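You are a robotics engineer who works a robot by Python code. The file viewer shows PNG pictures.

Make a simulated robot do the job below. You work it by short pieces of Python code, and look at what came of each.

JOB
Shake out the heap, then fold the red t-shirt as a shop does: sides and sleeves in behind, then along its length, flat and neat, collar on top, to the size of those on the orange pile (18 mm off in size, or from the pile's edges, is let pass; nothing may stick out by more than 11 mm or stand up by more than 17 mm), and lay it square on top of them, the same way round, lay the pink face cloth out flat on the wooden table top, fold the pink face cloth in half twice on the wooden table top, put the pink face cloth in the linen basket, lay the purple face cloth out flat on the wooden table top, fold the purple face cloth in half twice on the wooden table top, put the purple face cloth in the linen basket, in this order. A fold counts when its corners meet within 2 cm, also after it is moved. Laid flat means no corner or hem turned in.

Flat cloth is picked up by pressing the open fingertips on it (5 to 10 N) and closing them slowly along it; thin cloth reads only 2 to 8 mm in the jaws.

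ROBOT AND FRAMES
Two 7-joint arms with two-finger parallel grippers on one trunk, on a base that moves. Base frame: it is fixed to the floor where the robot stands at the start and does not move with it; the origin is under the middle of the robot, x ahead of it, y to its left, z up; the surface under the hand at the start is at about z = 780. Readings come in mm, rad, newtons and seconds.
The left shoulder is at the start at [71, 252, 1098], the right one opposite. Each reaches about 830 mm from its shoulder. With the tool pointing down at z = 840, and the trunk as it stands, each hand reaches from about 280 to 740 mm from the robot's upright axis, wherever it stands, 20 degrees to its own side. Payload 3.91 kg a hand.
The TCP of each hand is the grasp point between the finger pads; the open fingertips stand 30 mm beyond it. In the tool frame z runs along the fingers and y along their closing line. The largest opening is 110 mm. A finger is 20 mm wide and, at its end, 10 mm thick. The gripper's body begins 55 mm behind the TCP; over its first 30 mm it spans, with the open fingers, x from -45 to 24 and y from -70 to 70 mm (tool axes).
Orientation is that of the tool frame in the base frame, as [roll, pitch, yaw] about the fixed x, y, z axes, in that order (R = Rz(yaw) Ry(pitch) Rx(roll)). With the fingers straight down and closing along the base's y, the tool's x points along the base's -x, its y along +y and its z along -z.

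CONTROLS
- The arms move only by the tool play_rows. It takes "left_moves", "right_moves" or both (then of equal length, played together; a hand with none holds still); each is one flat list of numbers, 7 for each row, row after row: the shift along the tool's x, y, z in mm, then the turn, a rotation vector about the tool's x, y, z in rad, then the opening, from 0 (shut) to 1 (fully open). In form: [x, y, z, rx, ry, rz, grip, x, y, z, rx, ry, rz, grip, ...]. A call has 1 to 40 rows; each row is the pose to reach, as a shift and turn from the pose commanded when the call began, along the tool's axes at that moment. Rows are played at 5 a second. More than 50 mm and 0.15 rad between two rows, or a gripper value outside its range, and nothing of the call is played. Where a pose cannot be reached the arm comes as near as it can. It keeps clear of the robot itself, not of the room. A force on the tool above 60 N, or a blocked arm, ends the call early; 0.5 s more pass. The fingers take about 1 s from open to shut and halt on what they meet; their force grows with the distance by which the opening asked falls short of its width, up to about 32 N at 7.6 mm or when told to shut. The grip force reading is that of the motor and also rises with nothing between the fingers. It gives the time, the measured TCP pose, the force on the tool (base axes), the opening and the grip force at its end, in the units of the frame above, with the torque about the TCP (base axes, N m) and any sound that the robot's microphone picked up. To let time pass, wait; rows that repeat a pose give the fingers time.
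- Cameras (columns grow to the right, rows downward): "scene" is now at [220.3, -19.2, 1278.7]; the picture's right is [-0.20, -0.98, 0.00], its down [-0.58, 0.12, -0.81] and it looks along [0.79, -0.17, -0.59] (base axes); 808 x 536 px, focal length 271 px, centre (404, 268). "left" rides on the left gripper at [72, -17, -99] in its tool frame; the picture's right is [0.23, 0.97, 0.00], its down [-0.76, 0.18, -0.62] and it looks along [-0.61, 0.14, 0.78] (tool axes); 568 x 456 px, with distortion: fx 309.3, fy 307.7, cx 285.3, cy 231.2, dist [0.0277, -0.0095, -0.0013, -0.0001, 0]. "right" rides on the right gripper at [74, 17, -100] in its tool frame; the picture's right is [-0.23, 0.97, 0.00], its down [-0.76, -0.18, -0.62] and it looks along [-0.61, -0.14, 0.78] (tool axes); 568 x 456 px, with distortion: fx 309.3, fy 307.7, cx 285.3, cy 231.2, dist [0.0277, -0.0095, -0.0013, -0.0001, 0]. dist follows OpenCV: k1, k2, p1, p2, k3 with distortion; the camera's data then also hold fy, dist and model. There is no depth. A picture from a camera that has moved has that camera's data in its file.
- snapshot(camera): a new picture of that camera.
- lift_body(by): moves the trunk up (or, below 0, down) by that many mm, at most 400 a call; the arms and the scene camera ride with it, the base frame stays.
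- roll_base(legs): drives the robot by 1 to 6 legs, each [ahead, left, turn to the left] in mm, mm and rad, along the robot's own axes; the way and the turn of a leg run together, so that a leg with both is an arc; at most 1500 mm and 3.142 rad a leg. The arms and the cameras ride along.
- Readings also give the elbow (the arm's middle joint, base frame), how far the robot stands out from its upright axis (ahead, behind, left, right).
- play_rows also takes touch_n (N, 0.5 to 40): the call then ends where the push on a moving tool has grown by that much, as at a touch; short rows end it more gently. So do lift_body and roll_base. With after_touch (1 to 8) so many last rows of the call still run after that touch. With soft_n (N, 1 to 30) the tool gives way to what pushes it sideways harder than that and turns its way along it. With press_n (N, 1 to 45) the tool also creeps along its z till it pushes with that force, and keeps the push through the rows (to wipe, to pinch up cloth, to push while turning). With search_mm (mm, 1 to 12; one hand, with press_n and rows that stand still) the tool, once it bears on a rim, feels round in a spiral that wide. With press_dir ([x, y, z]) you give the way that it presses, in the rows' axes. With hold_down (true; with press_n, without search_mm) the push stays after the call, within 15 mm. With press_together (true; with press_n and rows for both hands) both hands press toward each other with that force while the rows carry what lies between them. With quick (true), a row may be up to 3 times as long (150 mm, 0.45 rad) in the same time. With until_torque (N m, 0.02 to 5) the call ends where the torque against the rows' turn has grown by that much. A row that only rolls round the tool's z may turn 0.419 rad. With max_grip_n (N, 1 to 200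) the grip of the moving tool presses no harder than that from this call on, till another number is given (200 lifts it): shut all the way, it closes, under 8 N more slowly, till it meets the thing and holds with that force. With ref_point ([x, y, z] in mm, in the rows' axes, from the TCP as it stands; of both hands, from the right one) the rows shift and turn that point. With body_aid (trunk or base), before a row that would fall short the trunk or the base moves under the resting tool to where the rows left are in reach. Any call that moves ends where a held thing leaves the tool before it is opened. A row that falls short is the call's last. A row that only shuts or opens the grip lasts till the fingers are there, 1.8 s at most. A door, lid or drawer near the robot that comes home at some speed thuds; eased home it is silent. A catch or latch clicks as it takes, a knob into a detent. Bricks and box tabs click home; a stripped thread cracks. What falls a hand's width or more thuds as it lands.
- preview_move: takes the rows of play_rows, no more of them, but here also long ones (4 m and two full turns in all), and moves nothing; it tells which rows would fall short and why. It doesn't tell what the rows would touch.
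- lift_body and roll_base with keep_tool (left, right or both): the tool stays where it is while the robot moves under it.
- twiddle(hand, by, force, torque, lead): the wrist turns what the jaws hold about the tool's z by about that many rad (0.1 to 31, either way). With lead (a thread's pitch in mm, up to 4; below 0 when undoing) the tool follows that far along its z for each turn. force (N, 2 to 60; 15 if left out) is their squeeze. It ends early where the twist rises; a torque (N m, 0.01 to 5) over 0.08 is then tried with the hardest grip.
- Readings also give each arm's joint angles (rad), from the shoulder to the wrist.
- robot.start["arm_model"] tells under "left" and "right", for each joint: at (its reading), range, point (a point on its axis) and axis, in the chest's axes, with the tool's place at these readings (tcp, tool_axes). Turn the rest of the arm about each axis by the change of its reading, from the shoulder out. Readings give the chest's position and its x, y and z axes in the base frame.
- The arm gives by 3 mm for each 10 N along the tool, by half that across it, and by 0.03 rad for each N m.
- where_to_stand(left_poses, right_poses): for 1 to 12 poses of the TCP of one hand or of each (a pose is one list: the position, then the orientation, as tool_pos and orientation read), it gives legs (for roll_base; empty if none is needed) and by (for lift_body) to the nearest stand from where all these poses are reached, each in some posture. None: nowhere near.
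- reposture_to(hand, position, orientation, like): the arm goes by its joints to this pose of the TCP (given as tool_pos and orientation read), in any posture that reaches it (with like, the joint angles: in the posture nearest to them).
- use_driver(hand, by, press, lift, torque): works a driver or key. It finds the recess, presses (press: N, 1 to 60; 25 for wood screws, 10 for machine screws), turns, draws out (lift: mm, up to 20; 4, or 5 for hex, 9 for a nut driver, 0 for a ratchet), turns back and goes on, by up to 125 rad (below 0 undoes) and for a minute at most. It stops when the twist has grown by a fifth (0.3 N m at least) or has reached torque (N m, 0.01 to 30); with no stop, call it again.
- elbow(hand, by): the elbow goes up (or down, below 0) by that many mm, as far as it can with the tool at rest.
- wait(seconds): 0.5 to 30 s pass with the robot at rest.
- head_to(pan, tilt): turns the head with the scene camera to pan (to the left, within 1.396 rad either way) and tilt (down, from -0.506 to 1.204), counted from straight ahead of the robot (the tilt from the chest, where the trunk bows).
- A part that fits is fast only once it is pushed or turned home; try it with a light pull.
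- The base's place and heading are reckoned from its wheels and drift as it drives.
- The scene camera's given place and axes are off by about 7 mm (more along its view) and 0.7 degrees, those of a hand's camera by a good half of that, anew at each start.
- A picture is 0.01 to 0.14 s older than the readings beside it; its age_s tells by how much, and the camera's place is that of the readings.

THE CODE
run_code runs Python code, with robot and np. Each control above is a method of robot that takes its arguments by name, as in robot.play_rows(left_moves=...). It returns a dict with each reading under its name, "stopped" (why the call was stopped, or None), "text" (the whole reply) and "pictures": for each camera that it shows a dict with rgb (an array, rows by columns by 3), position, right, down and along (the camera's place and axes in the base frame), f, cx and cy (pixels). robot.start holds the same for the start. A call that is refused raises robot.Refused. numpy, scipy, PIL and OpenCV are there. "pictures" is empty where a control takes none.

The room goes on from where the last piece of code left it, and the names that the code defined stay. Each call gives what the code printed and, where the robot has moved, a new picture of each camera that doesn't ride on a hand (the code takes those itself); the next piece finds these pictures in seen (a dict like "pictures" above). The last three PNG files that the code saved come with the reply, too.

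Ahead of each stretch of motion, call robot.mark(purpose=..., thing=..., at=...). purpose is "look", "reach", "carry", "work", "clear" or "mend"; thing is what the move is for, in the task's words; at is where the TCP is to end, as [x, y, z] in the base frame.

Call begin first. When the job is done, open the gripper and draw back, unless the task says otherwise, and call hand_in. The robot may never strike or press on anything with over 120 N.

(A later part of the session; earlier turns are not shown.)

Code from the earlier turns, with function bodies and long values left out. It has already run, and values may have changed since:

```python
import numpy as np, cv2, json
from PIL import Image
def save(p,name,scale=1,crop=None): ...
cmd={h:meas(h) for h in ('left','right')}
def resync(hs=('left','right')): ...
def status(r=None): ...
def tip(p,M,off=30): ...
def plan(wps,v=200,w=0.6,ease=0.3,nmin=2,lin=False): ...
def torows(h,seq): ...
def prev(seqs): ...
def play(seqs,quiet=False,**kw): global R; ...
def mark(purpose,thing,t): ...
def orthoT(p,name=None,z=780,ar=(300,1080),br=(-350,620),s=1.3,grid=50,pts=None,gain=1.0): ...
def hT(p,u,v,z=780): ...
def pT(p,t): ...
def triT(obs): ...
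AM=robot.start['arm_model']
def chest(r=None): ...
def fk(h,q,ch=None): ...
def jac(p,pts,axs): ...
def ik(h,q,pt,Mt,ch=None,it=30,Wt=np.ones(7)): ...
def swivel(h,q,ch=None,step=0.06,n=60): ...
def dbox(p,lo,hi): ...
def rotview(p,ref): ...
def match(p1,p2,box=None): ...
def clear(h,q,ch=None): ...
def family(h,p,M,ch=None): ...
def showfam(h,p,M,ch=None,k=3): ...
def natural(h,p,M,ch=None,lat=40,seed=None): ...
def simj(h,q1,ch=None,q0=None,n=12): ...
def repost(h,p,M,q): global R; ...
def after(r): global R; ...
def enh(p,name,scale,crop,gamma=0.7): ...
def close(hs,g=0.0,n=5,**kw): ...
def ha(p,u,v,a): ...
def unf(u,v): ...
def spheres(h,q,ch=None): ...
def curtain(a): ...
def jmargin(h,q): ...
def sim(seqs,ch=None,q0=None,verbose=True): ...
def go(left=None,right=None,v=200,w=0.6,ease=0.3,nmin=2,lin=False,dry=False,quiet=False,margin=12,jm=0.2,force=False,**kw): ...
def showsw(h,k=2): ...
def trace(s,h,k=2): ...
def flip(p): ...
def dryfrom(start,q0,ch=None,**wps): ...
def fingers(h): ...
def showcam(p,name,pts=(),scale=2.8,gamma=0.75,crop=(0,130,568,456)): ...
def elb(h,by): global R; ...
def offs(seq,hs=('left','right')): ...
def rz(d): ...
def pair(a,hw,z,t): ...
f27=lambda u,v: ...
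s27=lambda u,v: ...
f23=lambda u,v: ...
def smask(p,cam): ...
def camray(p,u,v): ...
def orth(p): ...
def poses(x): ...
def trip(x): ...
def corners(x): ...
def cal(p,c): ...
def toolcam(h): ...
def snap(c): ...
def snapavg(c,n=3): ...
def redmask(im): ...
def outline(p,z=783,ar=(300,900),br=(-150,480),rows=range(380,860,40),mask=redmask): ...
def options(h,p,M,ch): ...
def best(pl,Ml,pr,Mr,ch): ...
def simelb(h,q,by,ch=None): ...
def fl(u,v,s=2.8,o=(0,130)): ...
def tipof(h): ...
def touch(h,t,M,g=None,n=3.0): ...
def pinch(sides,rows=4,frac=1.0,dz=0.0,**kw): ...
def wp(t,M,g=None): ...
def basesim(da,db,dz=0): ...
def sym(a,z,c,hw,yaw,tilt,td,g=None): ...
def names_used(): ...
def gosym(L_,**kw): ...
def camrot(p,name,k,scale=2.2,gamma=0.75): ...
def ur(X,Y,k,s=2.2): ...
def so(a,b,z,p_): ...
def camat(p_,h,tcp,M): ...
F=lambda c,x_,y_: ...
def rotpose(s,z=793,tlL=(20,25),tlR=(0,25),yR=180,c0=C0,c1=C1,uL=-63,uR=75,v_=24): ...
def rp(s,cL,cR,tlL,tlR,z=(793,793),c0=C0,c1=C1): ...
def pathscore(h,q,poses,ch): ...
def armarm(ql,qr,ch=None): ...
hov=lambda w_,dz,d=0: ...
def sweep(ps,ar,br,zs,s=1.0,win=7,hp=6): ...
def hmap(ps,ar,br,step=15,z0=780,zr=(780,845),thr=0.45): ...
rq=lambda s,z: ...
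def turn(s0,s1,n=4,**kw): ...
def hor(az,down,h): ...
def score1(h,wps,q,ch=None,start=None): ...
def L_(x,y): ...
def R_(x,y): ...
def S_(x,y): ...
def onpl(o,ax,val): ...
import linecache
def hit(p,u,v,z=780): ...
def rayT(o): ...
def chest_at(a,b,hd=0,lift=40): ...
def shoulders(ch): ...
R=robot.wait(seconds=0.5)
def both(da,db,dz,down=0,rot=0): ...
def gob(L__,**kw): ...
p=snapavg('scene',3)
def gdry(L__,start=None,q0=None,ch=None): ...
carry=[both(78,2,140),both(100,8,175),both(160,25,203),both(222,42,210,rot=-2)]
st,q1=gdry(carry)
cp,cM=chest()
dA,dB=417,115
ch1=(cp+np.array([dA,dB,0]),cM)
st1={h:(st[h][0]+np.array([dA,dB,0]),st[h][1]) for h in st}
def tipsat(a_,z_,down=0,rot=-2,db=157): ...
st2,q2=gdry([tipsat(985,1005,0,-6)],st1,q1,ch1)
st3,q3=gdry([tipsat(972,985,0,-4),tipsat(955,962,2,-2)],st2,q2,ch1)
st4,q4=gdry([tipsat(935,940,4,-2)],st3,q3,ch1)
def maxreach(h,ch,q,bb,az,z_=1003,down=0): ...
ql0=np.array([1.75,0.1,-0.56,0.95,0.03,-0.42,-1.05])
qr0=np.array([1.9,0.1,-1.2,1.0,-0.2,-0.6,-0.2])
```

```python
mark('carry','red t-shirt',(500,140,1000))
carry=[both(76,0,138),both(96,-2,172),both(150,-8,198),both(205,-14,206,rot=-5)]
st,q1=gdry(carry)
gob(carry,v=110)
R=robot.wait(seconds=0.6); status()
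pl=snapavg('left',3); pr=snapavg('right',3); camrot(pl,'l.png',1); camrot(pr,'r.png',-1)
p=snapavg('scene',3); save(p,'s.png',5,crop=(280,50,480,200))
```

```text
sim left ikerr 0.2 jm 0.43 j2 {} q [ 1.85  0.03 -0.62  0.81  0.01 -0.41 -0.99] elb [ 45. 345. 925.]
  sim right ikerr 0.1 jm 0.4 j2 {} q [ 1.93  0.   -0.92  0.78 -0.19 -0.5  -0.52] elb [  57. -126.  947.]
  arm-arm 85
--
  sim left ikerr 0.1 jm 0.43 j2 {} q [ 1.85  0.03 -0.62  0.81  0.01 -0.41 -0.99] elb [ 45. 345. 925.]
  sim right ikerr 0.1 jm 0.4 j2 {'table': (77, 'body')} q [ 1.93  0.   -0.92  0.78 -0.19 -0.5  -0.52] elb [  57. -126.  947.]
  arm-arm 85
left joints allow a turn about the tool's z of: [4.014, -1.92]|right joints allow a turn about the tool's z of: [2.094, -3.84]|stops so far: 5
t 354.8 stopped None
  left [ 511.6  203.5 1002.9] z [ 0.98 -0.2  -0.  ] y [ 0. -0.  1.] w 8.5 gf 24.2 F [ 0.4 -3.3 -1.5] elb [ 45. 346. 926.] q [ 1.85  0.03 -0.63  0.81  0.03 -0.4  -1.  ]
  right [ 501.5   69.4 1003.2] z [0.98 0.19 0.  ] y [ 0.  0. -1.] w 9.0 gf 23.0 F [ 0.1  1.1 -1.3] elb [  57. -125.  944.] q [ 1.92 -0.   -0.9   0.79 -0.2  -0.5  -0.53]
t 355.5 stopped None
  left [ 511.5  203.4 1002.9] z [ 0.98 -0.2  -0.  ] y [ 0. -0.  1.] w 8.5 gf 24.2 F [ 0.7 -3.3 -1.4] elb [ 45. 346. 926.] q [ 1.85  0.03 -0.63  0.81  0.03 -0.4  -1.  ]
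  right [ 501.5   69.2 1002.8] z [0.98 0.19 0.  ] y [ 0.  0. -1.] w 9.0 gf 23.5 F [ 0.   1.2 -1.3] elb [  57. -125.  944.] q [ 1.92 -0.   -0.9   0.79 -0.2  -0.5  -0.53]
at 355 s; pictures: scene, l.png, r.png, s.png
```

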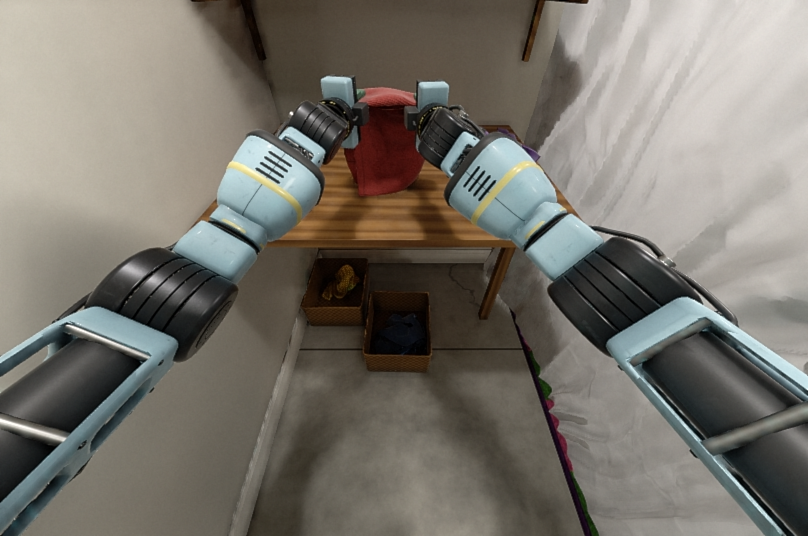

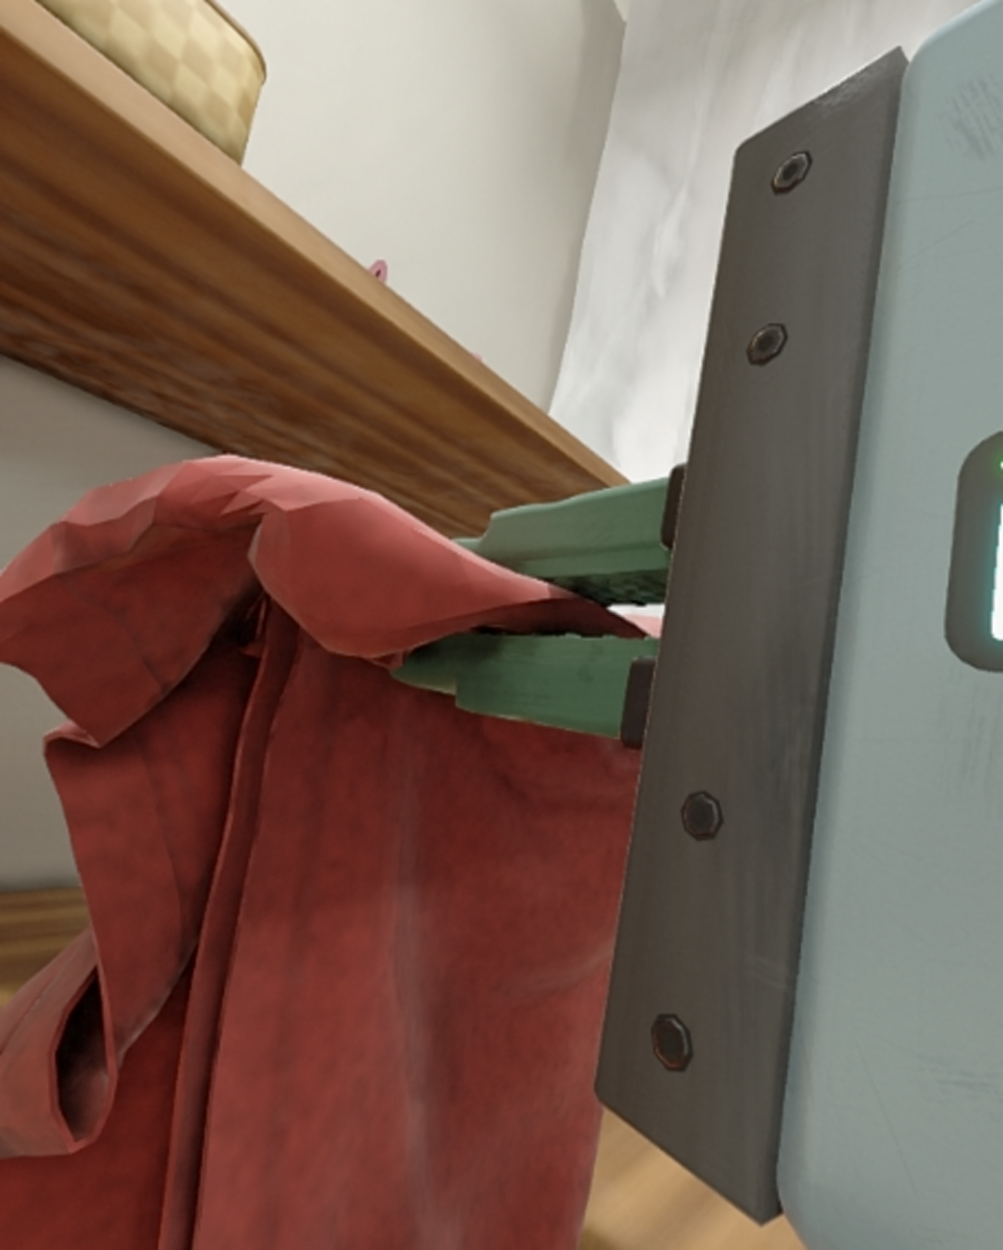

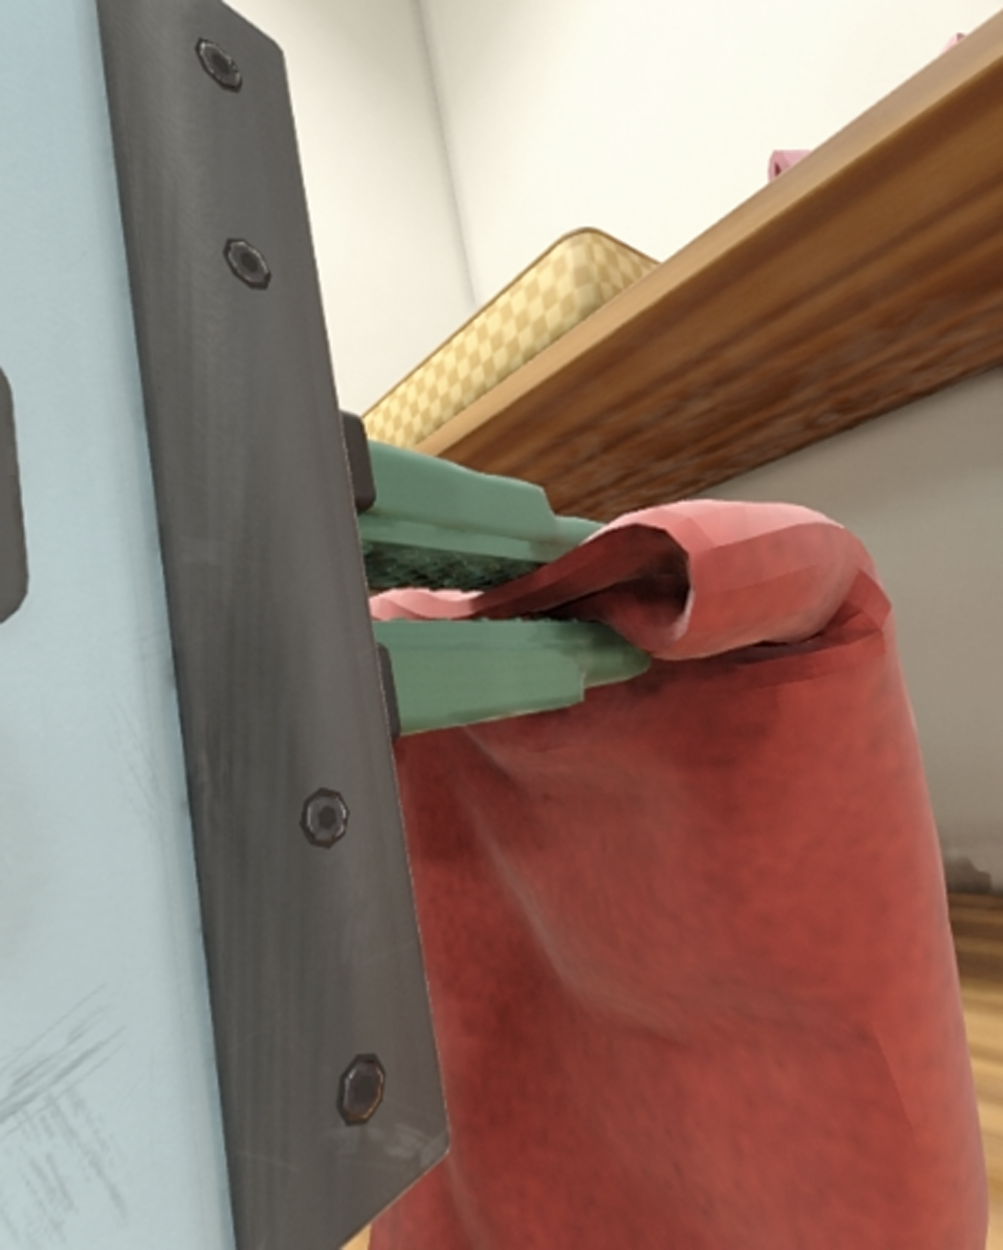

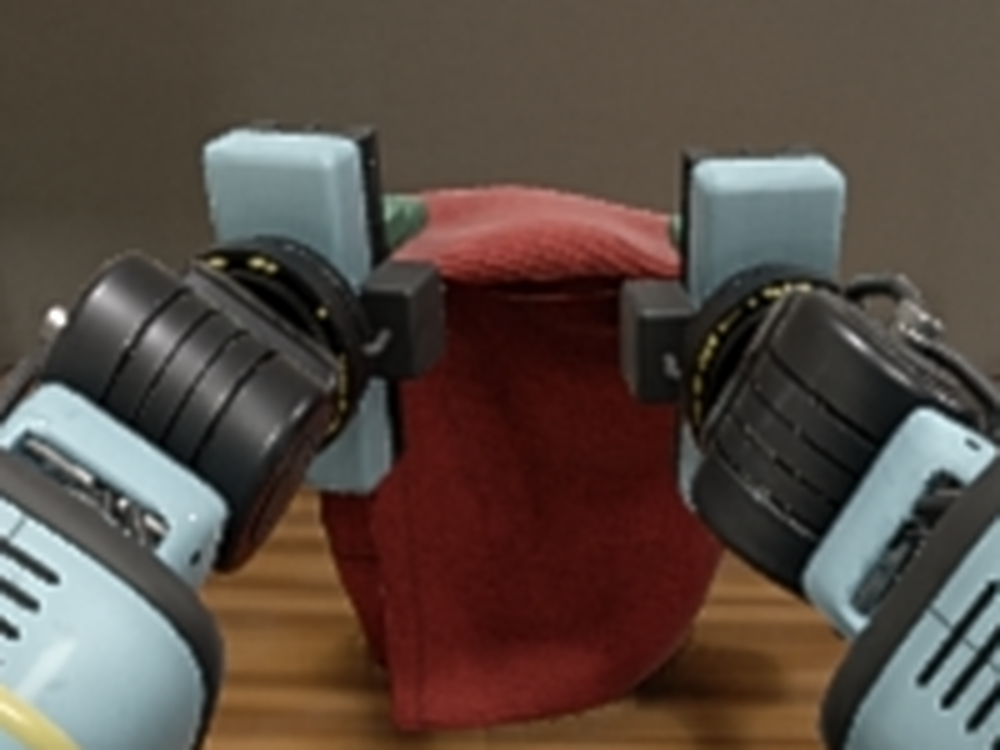

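```python
p=snapavg('scene',8)
def zoom(p,name,crop,s,gamma=0.6):
    im=p['rgb'][crop[1]:crop[3],crop[0]:crop[2]]; im=(255*(im/255.)**gamma).astype(np.uint8); Image.fromarray(cv2.resize(im,None,fx=s,fy=s,interpolation=cv2.INTER_CUBIC)).save(name)
zoom(p,'s.png',(320,70,460,220),8)
print(tipof('left'),tipof('right'))
for x,y in ((395,725),(480,725),(600,700),(680,650),(720,560),(325,500),(380,665)):
    o=(p,280+x/5,50+y/5); print((x,y),onpl(o,2,781),onpl(o,0,540),onpl(o,0,570))
camrot(pl,'l.png',1,2.2,0.55); camrot(pr,'r.png',-1,2.2,0.55)
```

```text
[ 539.84  197.28 1003.  ] [ 531.66   75.02 1002.  ]
(395, 725) [514.4 223.9 781. ] [540.  229.1 765.6] [570.  235.2 747.5]
(480, 725) [515.6 178.7 781. ] [540.  181.9 766.4] [570.  185.9 748.3]
(600, 700) [543.  115.5 781. ] [540.  115.4 782.7] [570.  116.4 765.5]
(680, 650) [599.6  71.1 781. ] [540.   73.  812.7] [570.   72.1 796.7]
(720, 560) [716.2  44.3 781. ] [540.   54.8 861.6] [570.   53.  847.9]
(325, 500) [799.4 309.7 781. ] [540.  249.2 888.9] [570.  256.2 876.5]
(380, 665) [577.7 240.9 781. ] [540.  233.  801.6] [570.  239.3 785.2]
at 355 s; pictures: s.png, l.png, r.png
```

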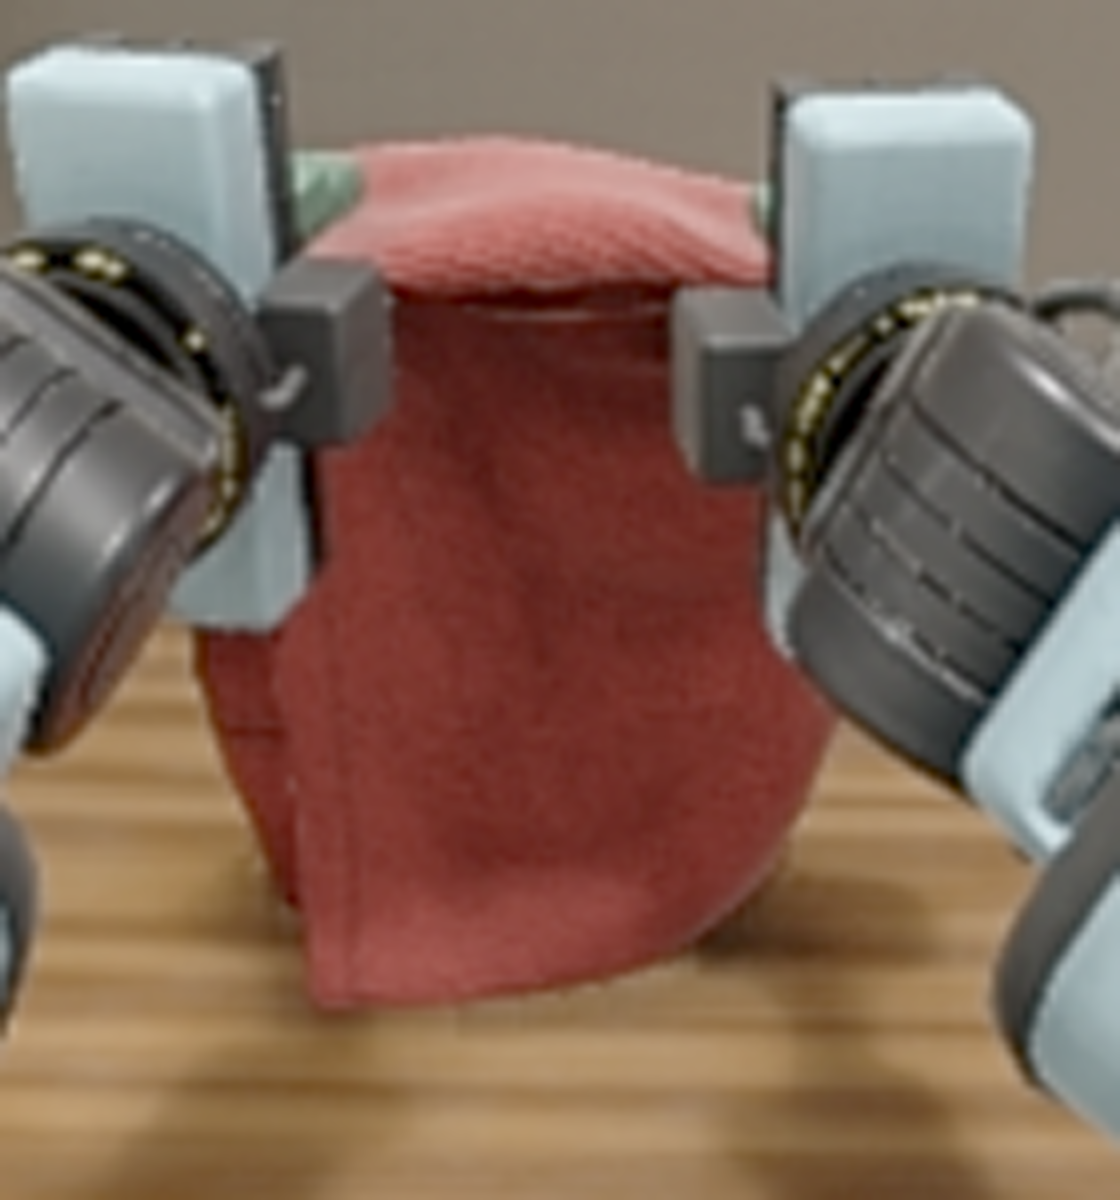

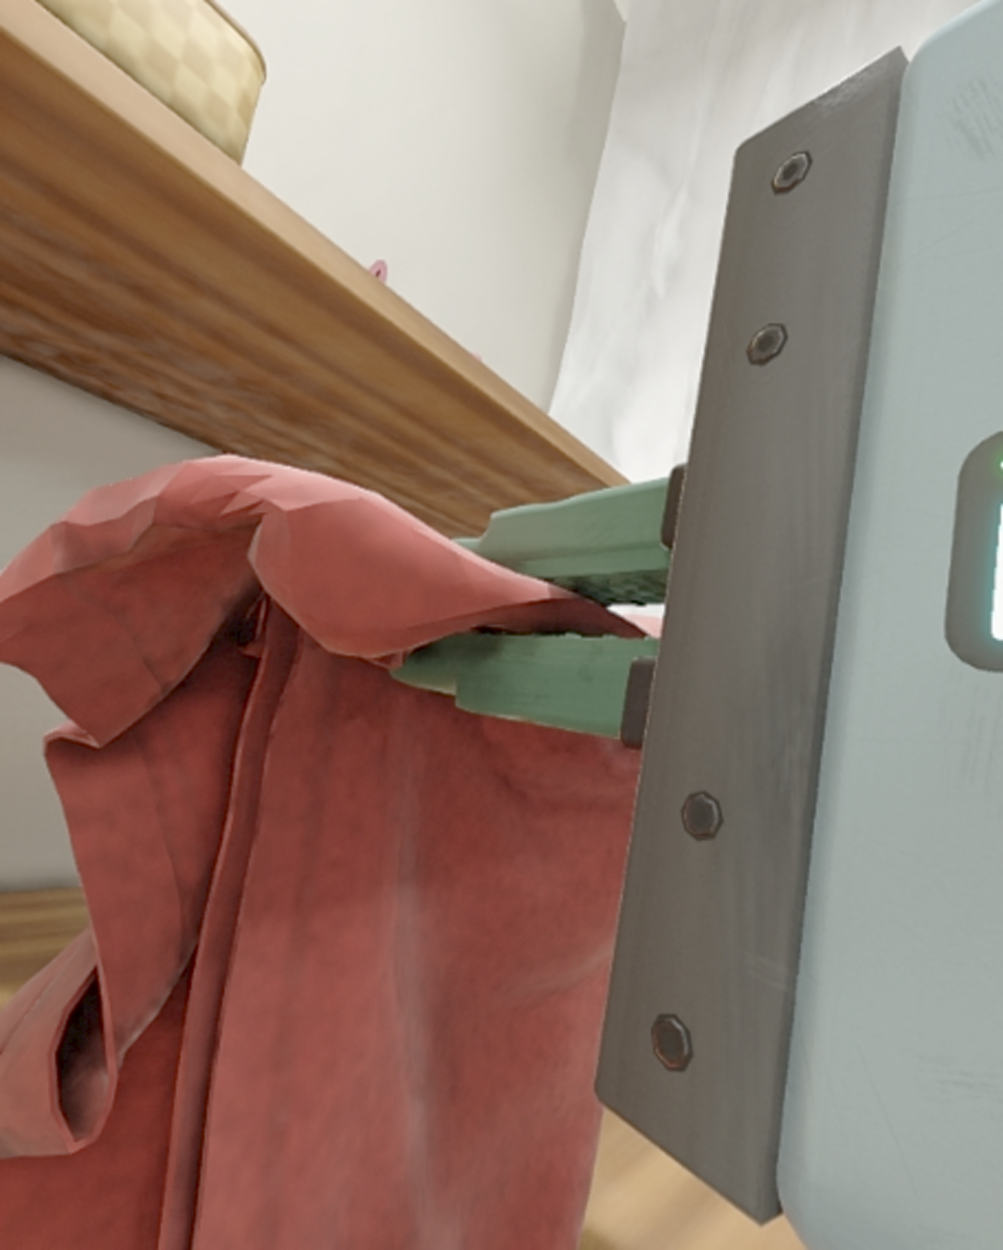

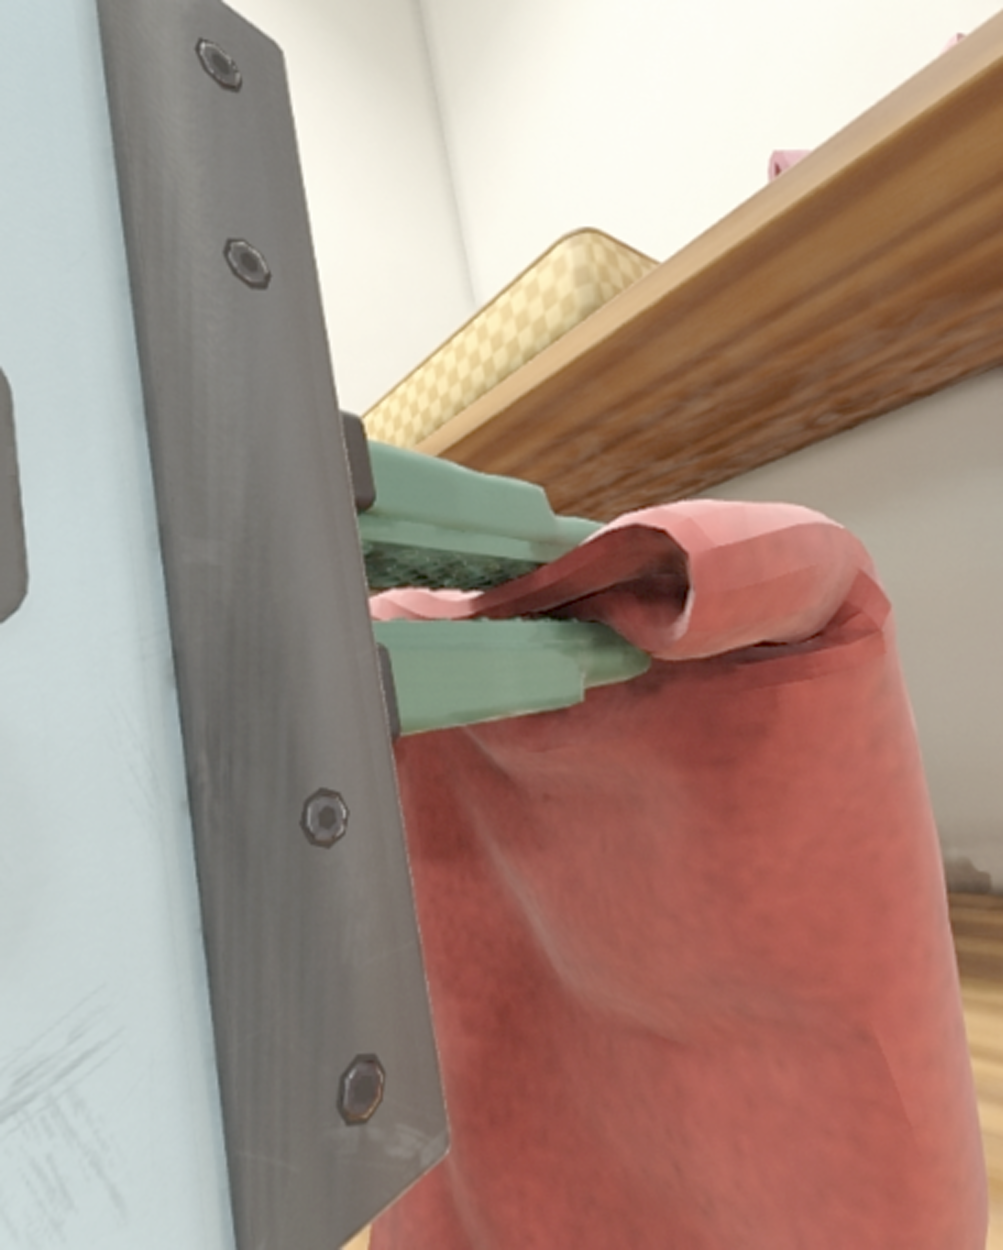

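```python
ks=sorted([k for k in linecache.cache if k.startswith('code')],key=lambda k:int(k[4:]))
print(len(ks),ks[-1])
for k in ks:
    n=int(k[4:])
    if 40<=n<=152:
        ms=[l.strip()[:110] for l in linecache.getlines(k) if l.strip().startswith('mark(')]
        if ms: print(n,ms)
```

```text
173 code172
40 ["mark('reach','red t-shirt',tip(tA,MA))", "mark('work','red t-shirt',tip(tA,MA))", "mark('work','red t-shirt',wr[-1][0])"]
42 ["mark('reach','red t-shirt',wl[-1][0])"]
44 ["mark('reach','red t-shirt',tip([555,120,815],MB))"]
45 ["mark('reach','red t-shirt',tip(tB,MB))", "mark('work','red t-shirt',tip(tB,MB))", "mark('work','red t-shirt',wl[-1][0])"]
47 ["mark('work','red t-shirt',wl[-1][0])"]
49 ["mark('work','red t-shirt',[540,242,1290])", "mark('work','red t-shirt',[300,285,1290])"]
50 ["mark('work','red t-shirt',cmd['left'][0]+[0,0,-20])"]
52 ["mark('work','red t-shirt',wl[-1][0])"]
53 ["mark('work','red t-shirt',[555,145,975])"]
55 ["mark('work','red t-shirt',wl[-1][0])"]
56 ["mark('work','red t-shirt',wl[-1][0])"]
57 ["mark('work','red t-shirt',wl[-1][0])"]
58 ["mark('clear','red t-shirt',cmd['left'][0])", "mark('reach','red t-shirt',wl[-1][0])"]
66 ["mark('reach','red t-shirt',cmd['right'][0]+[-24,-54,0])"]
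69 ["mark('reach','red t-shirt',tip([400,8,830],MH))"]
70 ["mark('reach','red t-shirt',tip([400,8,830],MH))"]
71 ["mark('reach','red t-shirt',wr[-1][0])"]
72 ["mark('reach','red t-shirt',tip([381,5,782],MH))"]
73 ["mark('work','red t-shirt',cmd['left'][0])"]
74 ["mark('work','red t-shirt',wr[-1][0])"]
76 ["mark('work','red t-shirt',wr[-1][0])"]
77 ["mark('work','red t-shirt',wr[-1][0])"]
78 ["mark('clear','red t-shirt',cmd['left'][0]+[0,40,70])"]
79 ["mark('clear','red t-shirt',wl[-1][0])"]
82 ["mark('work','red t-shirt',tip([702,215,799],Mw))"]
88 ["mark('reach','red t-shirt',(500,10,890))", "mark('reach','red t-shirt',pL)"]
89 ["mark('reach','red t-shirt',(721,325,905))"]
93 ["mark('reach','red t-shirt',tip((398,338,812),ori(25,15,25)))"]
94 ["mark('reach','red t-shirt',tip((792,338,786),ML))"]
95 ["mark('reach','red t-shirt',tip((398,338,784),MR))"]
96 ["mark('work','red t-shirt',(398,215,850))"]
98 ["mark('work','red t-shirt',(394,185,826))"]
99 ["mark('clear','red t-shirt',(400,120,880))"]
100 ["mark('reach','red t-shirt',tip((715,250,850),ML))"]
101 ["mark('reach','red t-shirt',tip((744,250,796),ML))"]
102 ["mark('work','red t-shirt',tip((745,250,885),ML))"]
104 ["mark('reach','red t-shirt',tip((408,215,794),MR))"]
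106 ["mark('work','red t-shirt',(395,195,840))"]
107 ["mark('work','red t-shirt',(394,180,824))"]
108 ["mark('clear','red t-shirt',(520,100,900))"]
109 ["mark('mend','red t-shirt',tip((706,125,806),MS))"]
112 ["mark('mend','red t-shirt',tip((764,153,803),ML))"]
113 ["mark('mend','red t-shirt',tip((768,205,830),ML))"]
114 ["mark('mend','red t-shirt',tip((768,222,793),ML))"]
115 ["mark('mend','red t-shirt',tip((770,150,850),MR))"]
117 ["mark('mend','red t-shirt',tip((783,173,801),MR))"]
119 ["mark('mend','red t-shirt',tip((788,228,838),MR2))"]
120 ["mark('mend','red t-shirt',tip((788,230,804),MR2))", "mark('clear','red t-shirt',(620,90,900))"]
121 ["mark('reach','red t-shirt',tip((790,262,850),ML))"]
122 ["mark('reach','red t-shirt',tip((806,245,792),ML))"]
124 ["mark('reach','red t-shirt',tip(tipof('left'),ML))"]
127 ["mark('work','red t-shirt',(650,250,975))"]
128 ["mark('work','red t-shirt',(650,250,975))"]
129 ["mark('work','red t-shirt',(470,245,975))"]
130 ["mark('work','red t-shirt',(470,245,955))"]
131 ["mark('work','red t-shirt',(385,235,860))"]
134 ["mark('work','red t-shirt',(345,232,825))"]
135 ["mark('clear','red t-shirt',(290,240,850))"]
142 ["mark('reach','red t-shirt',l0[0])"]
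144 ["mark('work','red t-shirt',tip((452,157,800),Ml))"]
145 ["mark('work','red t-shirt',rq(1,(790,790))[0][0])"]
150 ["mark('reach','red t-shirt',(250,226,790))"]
at 355 s; pictures: none, as the robot has not moved
```

```python
mark('mend','red t-shirt',(365,240,800))
gob([both(200,-8,250,rot=-4)],v=90,quiet=True)
after(robot.roll_base(legs=[[105,65,0]]))
print(tipof('left'),tipof('right'))
layp=[tipsat(622,1005,0,-2,78),tipsat(560,950,0,-2,84),tipsat(500,900,0,-2,88),tipsat(440,848,2,-2,90),tipsat(405,820,5,-2,90),tipsat(392,805,7,-2,90)]
st,q1=gdry(layp)
p=snapavg('scene',4); zoom(p,'s.png',(300,40,480,240),6)
```

```text
left joints allow a turn about the tool's z of: [3.84, -1.92]|right joints allow a turn about the tool's z of: [2.094, -3.84]|stops so far: 5
t 359.9 stopped stopped in leg 1: the robot was blocked (the scanner: something stands in the base's way); the commanded pose is now the measured one
  left [ 532.3  227.1 1046.7] z [ 0.98 -0.18 -0.  ] y [ 0. -0.  1.] w 8.5 gf 24.3 F [ 0.6 -3.2 -1.5] elb [ 77. 372. 943.] q [ 1.91  0.05 -0.63  0.87  0.09 -0.5  -1.03]
  right [ 525.2   92.4 1047. ] z [0.98 0.21 0.  ] y [ 0.  0. -1.] w 9.0 gf 23.1 F [ 0.3  1.  -1.2] elb [  88. -109.  969.] q [ 2.    0.   -0.91  0.8  -0.06 -0.54 -0.63]
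base [-330.63  114.37] 0.02 [900.0, 320.0, 330.0, 320.0] chest [-262.38  113.9  1022.9 ] [ 0.82  0.01 -0.58] [-271.0, 243.0]
[ 561.82  221.68 1046.66] [ 554.6    98.61 1047.08]
  sim left ikerr 373.4 jm -0.17 j4 {'table': (0, 'body')} q [ 1.87 -0.4  -1.28  0.03  0.69  0.41 -0.98] elb [ 36. 215. 930.]
  sim right ikerr 51.1 jm -0.01 j4 {'table': (5, 'body')} q [ 1.88  0.16 -1.72  1.4  -0.26 -1.06  0.23] elb [  76. -155.  909.]
  arm-arm -66
--
at 360 s; pictures: scene, s.png
```

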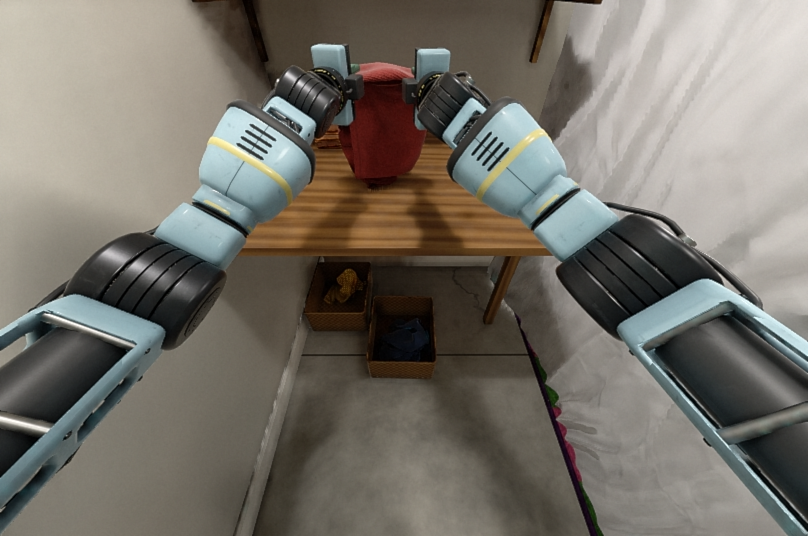

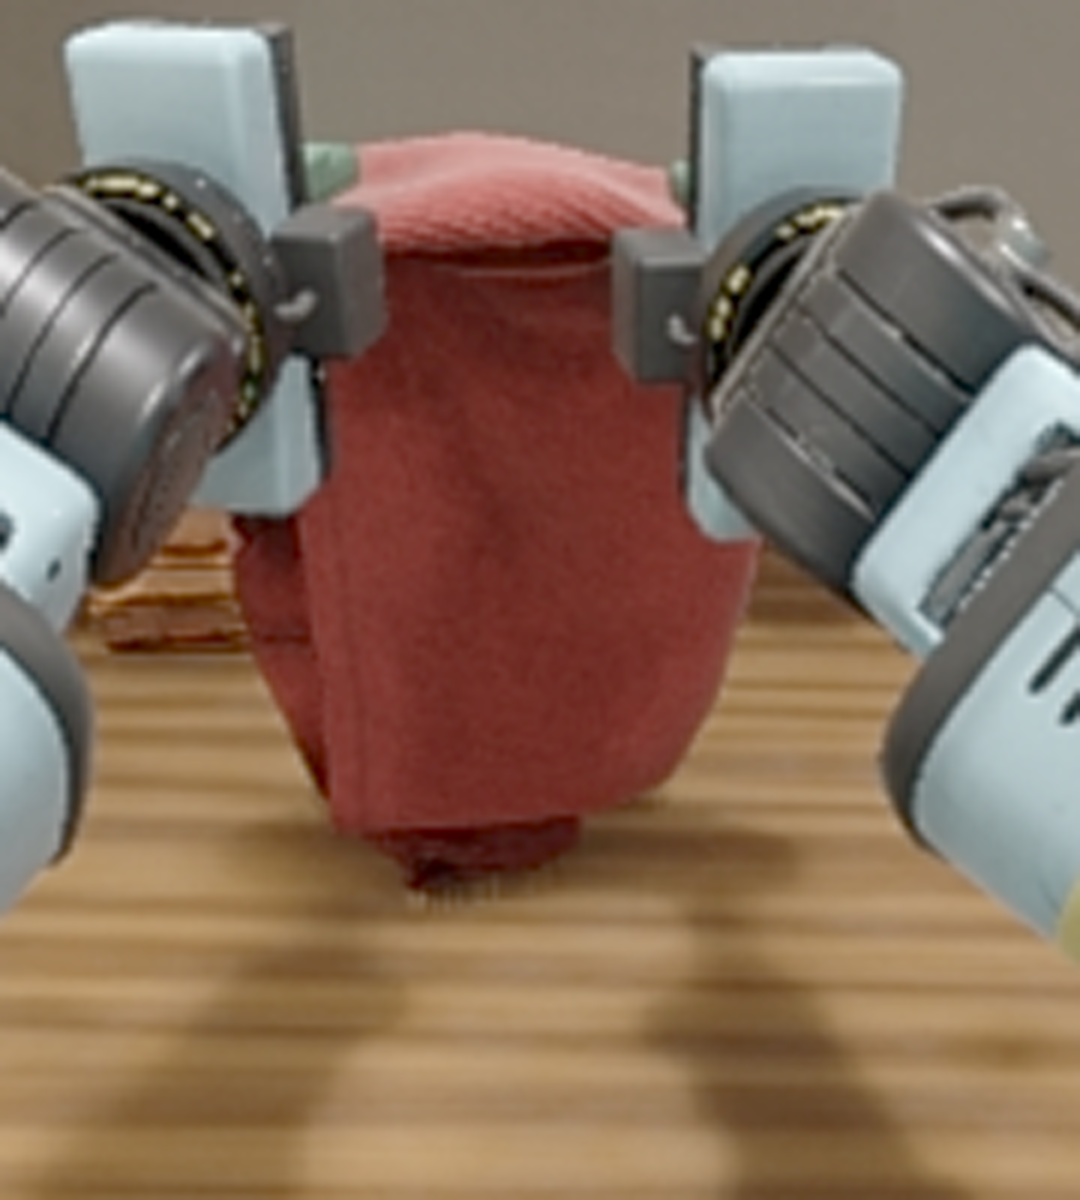

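```python
mark('mend','red t-shirt',(365,240,800))
after(robot.roll_base(legs=[[95,0,0],[15,45,0]]))
print(tipof('left'),tipof('right'))
layp=[tipsat(640,1020,0,-2,62),tipsat(565,955,0,-2,74),tipsat(500,900,0,-2,84),tipsat(440,848,2,-2,88),tipsat(405,820,5,-2,90),tipsat(392,805,7,-2,90)]
st,q1=gdry(layp)
p=snapavg('scene',4); zoom(p,'s.png',(300,40,480,240),6)
```

```text
t 362.0 stopped None
  left [ 641.8  275.7 1046.6] z [ 0.98 -0.18 -0.  ] y [ 0. -0.  1.] w 8.5 gf 24.0 F [ 0.7 -3.3 -1.6] elb [186. 419. 943.] q [ 1.91  0.05 -0.63  0.87  0.09 -0.5  -1.03]
  right [ 634.6  141.2 1047. ] z [0.98 0.21 0.  ] y [ 0.  0. -1.] w 9.0 gf 23.0 F [ 0.1  1.1 -1.4] elb [199. -61. 969.] q [ 2.    0.   -0.91  0.8  -0.06 -0.54 -0.63]
base [-218.1   162.61] 0.018 [900.0, 320.0, 330.0, 320.0] chest [-152.84  160.69 1022.9 ] [ 0.82  0.02 -0.58] [-271.0, 243.0]
[ 671.29  270.31 1046.5 ] [ 663.98  147.42 1047.11]
  sim left ikerr 0.2 jm 0.47 j2 {'wall': (-4, 'elbow'), 'table': (6, 'body')} q [ 0.87  0.36 -0.58  2.09 -0.37 -0.86 -0.81] elb [-38. 517. 711.]
  sim right ikerr 0.2 jm 0.43 j2 {'table': (5, 'body')} q [ 1.19  0.26 -1.05  1.91 -0.55 -1.07 -0.45] elb [  62. -147.  745.]
  arm-arm 85
--
at 362 s; pictures: scene, s.png
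```

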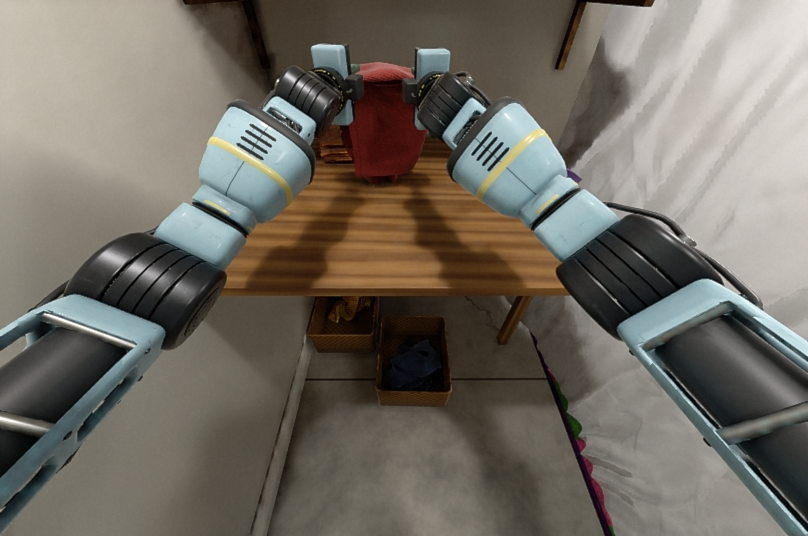

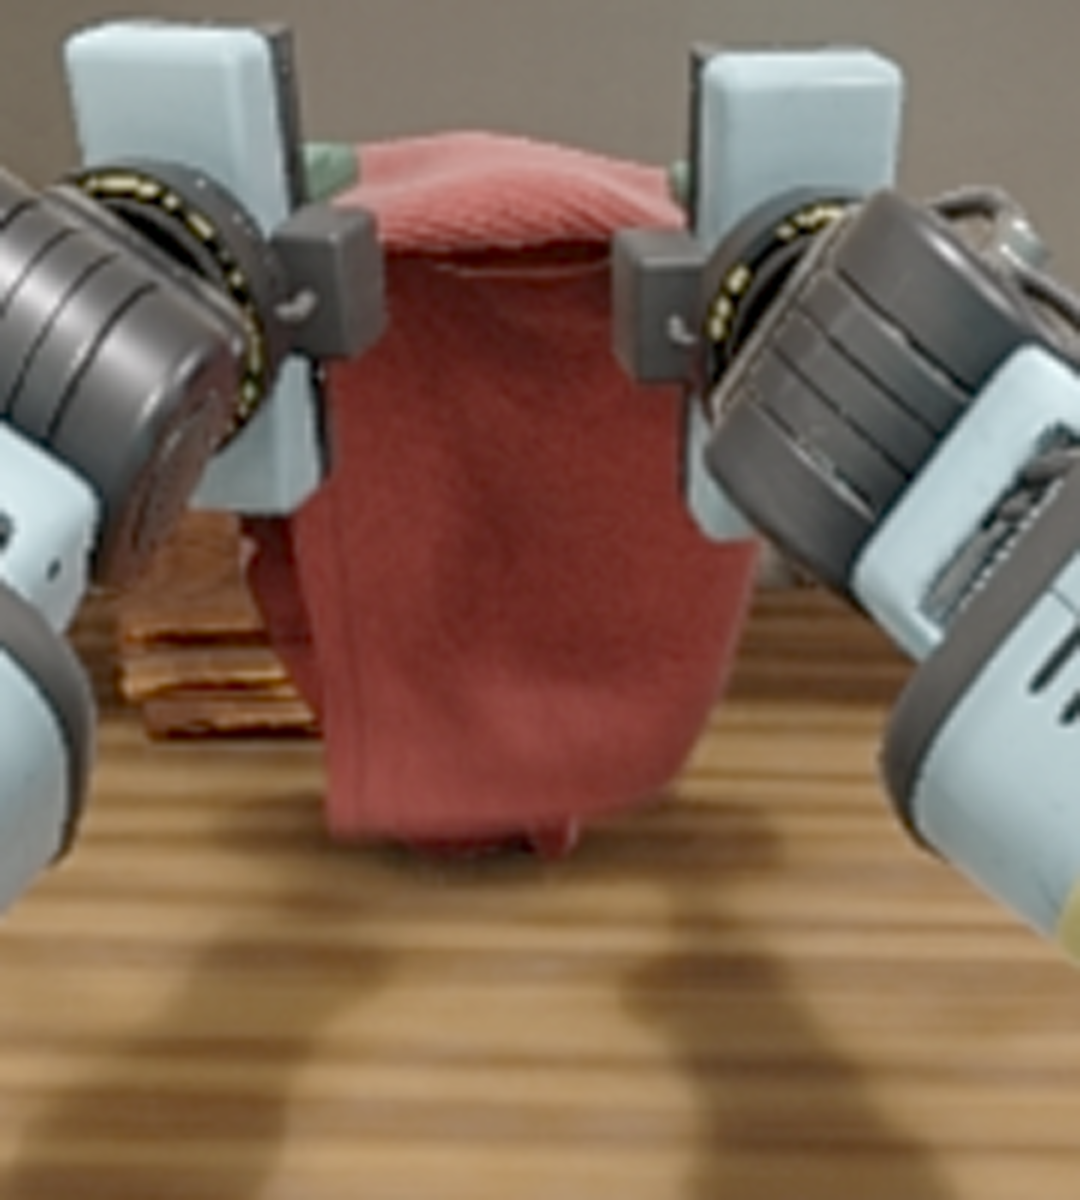

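```python
mark('mend','red t-shirt',(360,215,812))
gob([tipsat(635,1025,0,-2,60),tipsat(570,965,3,-2,64),tipsat(505,910,8,-2,66)],v=110)
elb('left',-12); resync()
layp=[tipsat(445,858,12,-2,68),tipsat(406,824,14,-2,68),tipsat(388,808,11,-2,68)]
gob(layp,v=90,margin=5)
pl=snapavg('left',3); pr=snapavg('right',3); camrot(pl,'l.png',1); camrot(pr,'r.png',-1)
p=snapavg('scene',4); zoom(p,'s.png',(300,110,480,290),6,0.8)
```

```text
sim left ikerr 0.1 jm 0.46 j2 {'wall': (28, 'elbow'), 'table': (76, 'body')} q [ 1.34  0.25 -0.62  1.78 -0.11 -0.98 -0.9 ] elb [ 92. 484. 783.]
  sim right ikerr 0.1 jm 0.42 j2 {'table': (75, 'body')} q [ 1.55  0.26 -0.96  1.68 -0.15 -1.01 -0.56] elb [ 144. -146.  831.]
  arm-arm 85
left joints allow a turn about the tool's z of: [3.84, -1.571]|right joints allow a turn about the tool's z of: [1.92, -4.014]|stops so far: 6
t 366.0 stopped None
  left [476.9 281.3 914.9] z [ 0.98 -0.14 -0.13] y [ 0.13 -0.    0.99] w 8.5 gf 24.3 F [ 0.7 -3.5 -1.3] elb [ 92. 485. 783.] q [ 1.34  0.26 -0.62  1.78 -0.11 -0.97 -0.9 ]
  right [475.3 147.4 913.7] z [ 0.96  0.24 -0.13] y [-0.14  0.   -0.99] w 8.8 gf 22.4 F [ 0.2  1.1 -1.2] elb [ 144. -146.  831.] q [ 1.55  0.26 -0.96  1.68 -0.15 -1.02 -0.56]
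elbow left [ 88. 472. 776.] [ 1.31  0.21 -0.56  1.78 -0.11 -0.97 -0.97] None
  sim left ikerr 0.1 jm 0.51 j4 {'wall': (15, 'elbow'), 'table': (28, 'body')} q [ 0.91  0.3  -0.61  2.11 -0.32 -0.98 -0.87] elb [-25. 498. 710.]
  sim right ikerr 0.1 jm 0.63 j4 {'table': (27, 'body')} q [ 1.25  0.34 -1.07  1.99 -0.41 -1.15 -0.44] elb [  73. -173.  760.]
  arm-arm 85
left joints allow a turn about the tool's z of: [3.84, -1.396]|right joints allow a turn about the tool's z of: [2.094, -4.014]|stops so far: 6
t 369.7 stopped None
  left [359.  283.  814.5] z [ 0.97 -0.14 -0.19] y [ 0.19 -0.01  0.98] w 8.5 gf 23.4 F [ 1.  -2.8 -0.8] elb [-25. 498. 710.] q [ 0.91  0.3  -0.61  2.11 -0.32 -0.99 -0.87]
  right [358.3 149.8 813.7] z [ 0.95  0.24 -0.18] y [-0.19  0.01 -0.98] w 8.8 gf 23.0 F [ 0.2  0.6 -1. ] elb [  70. -172.  758.] q [ 1.24  0.33 -1.06  1.99 -0.41 -1.14 -0.46]
at 371 s; pictures: scene, l.png, r.png, s.png
```

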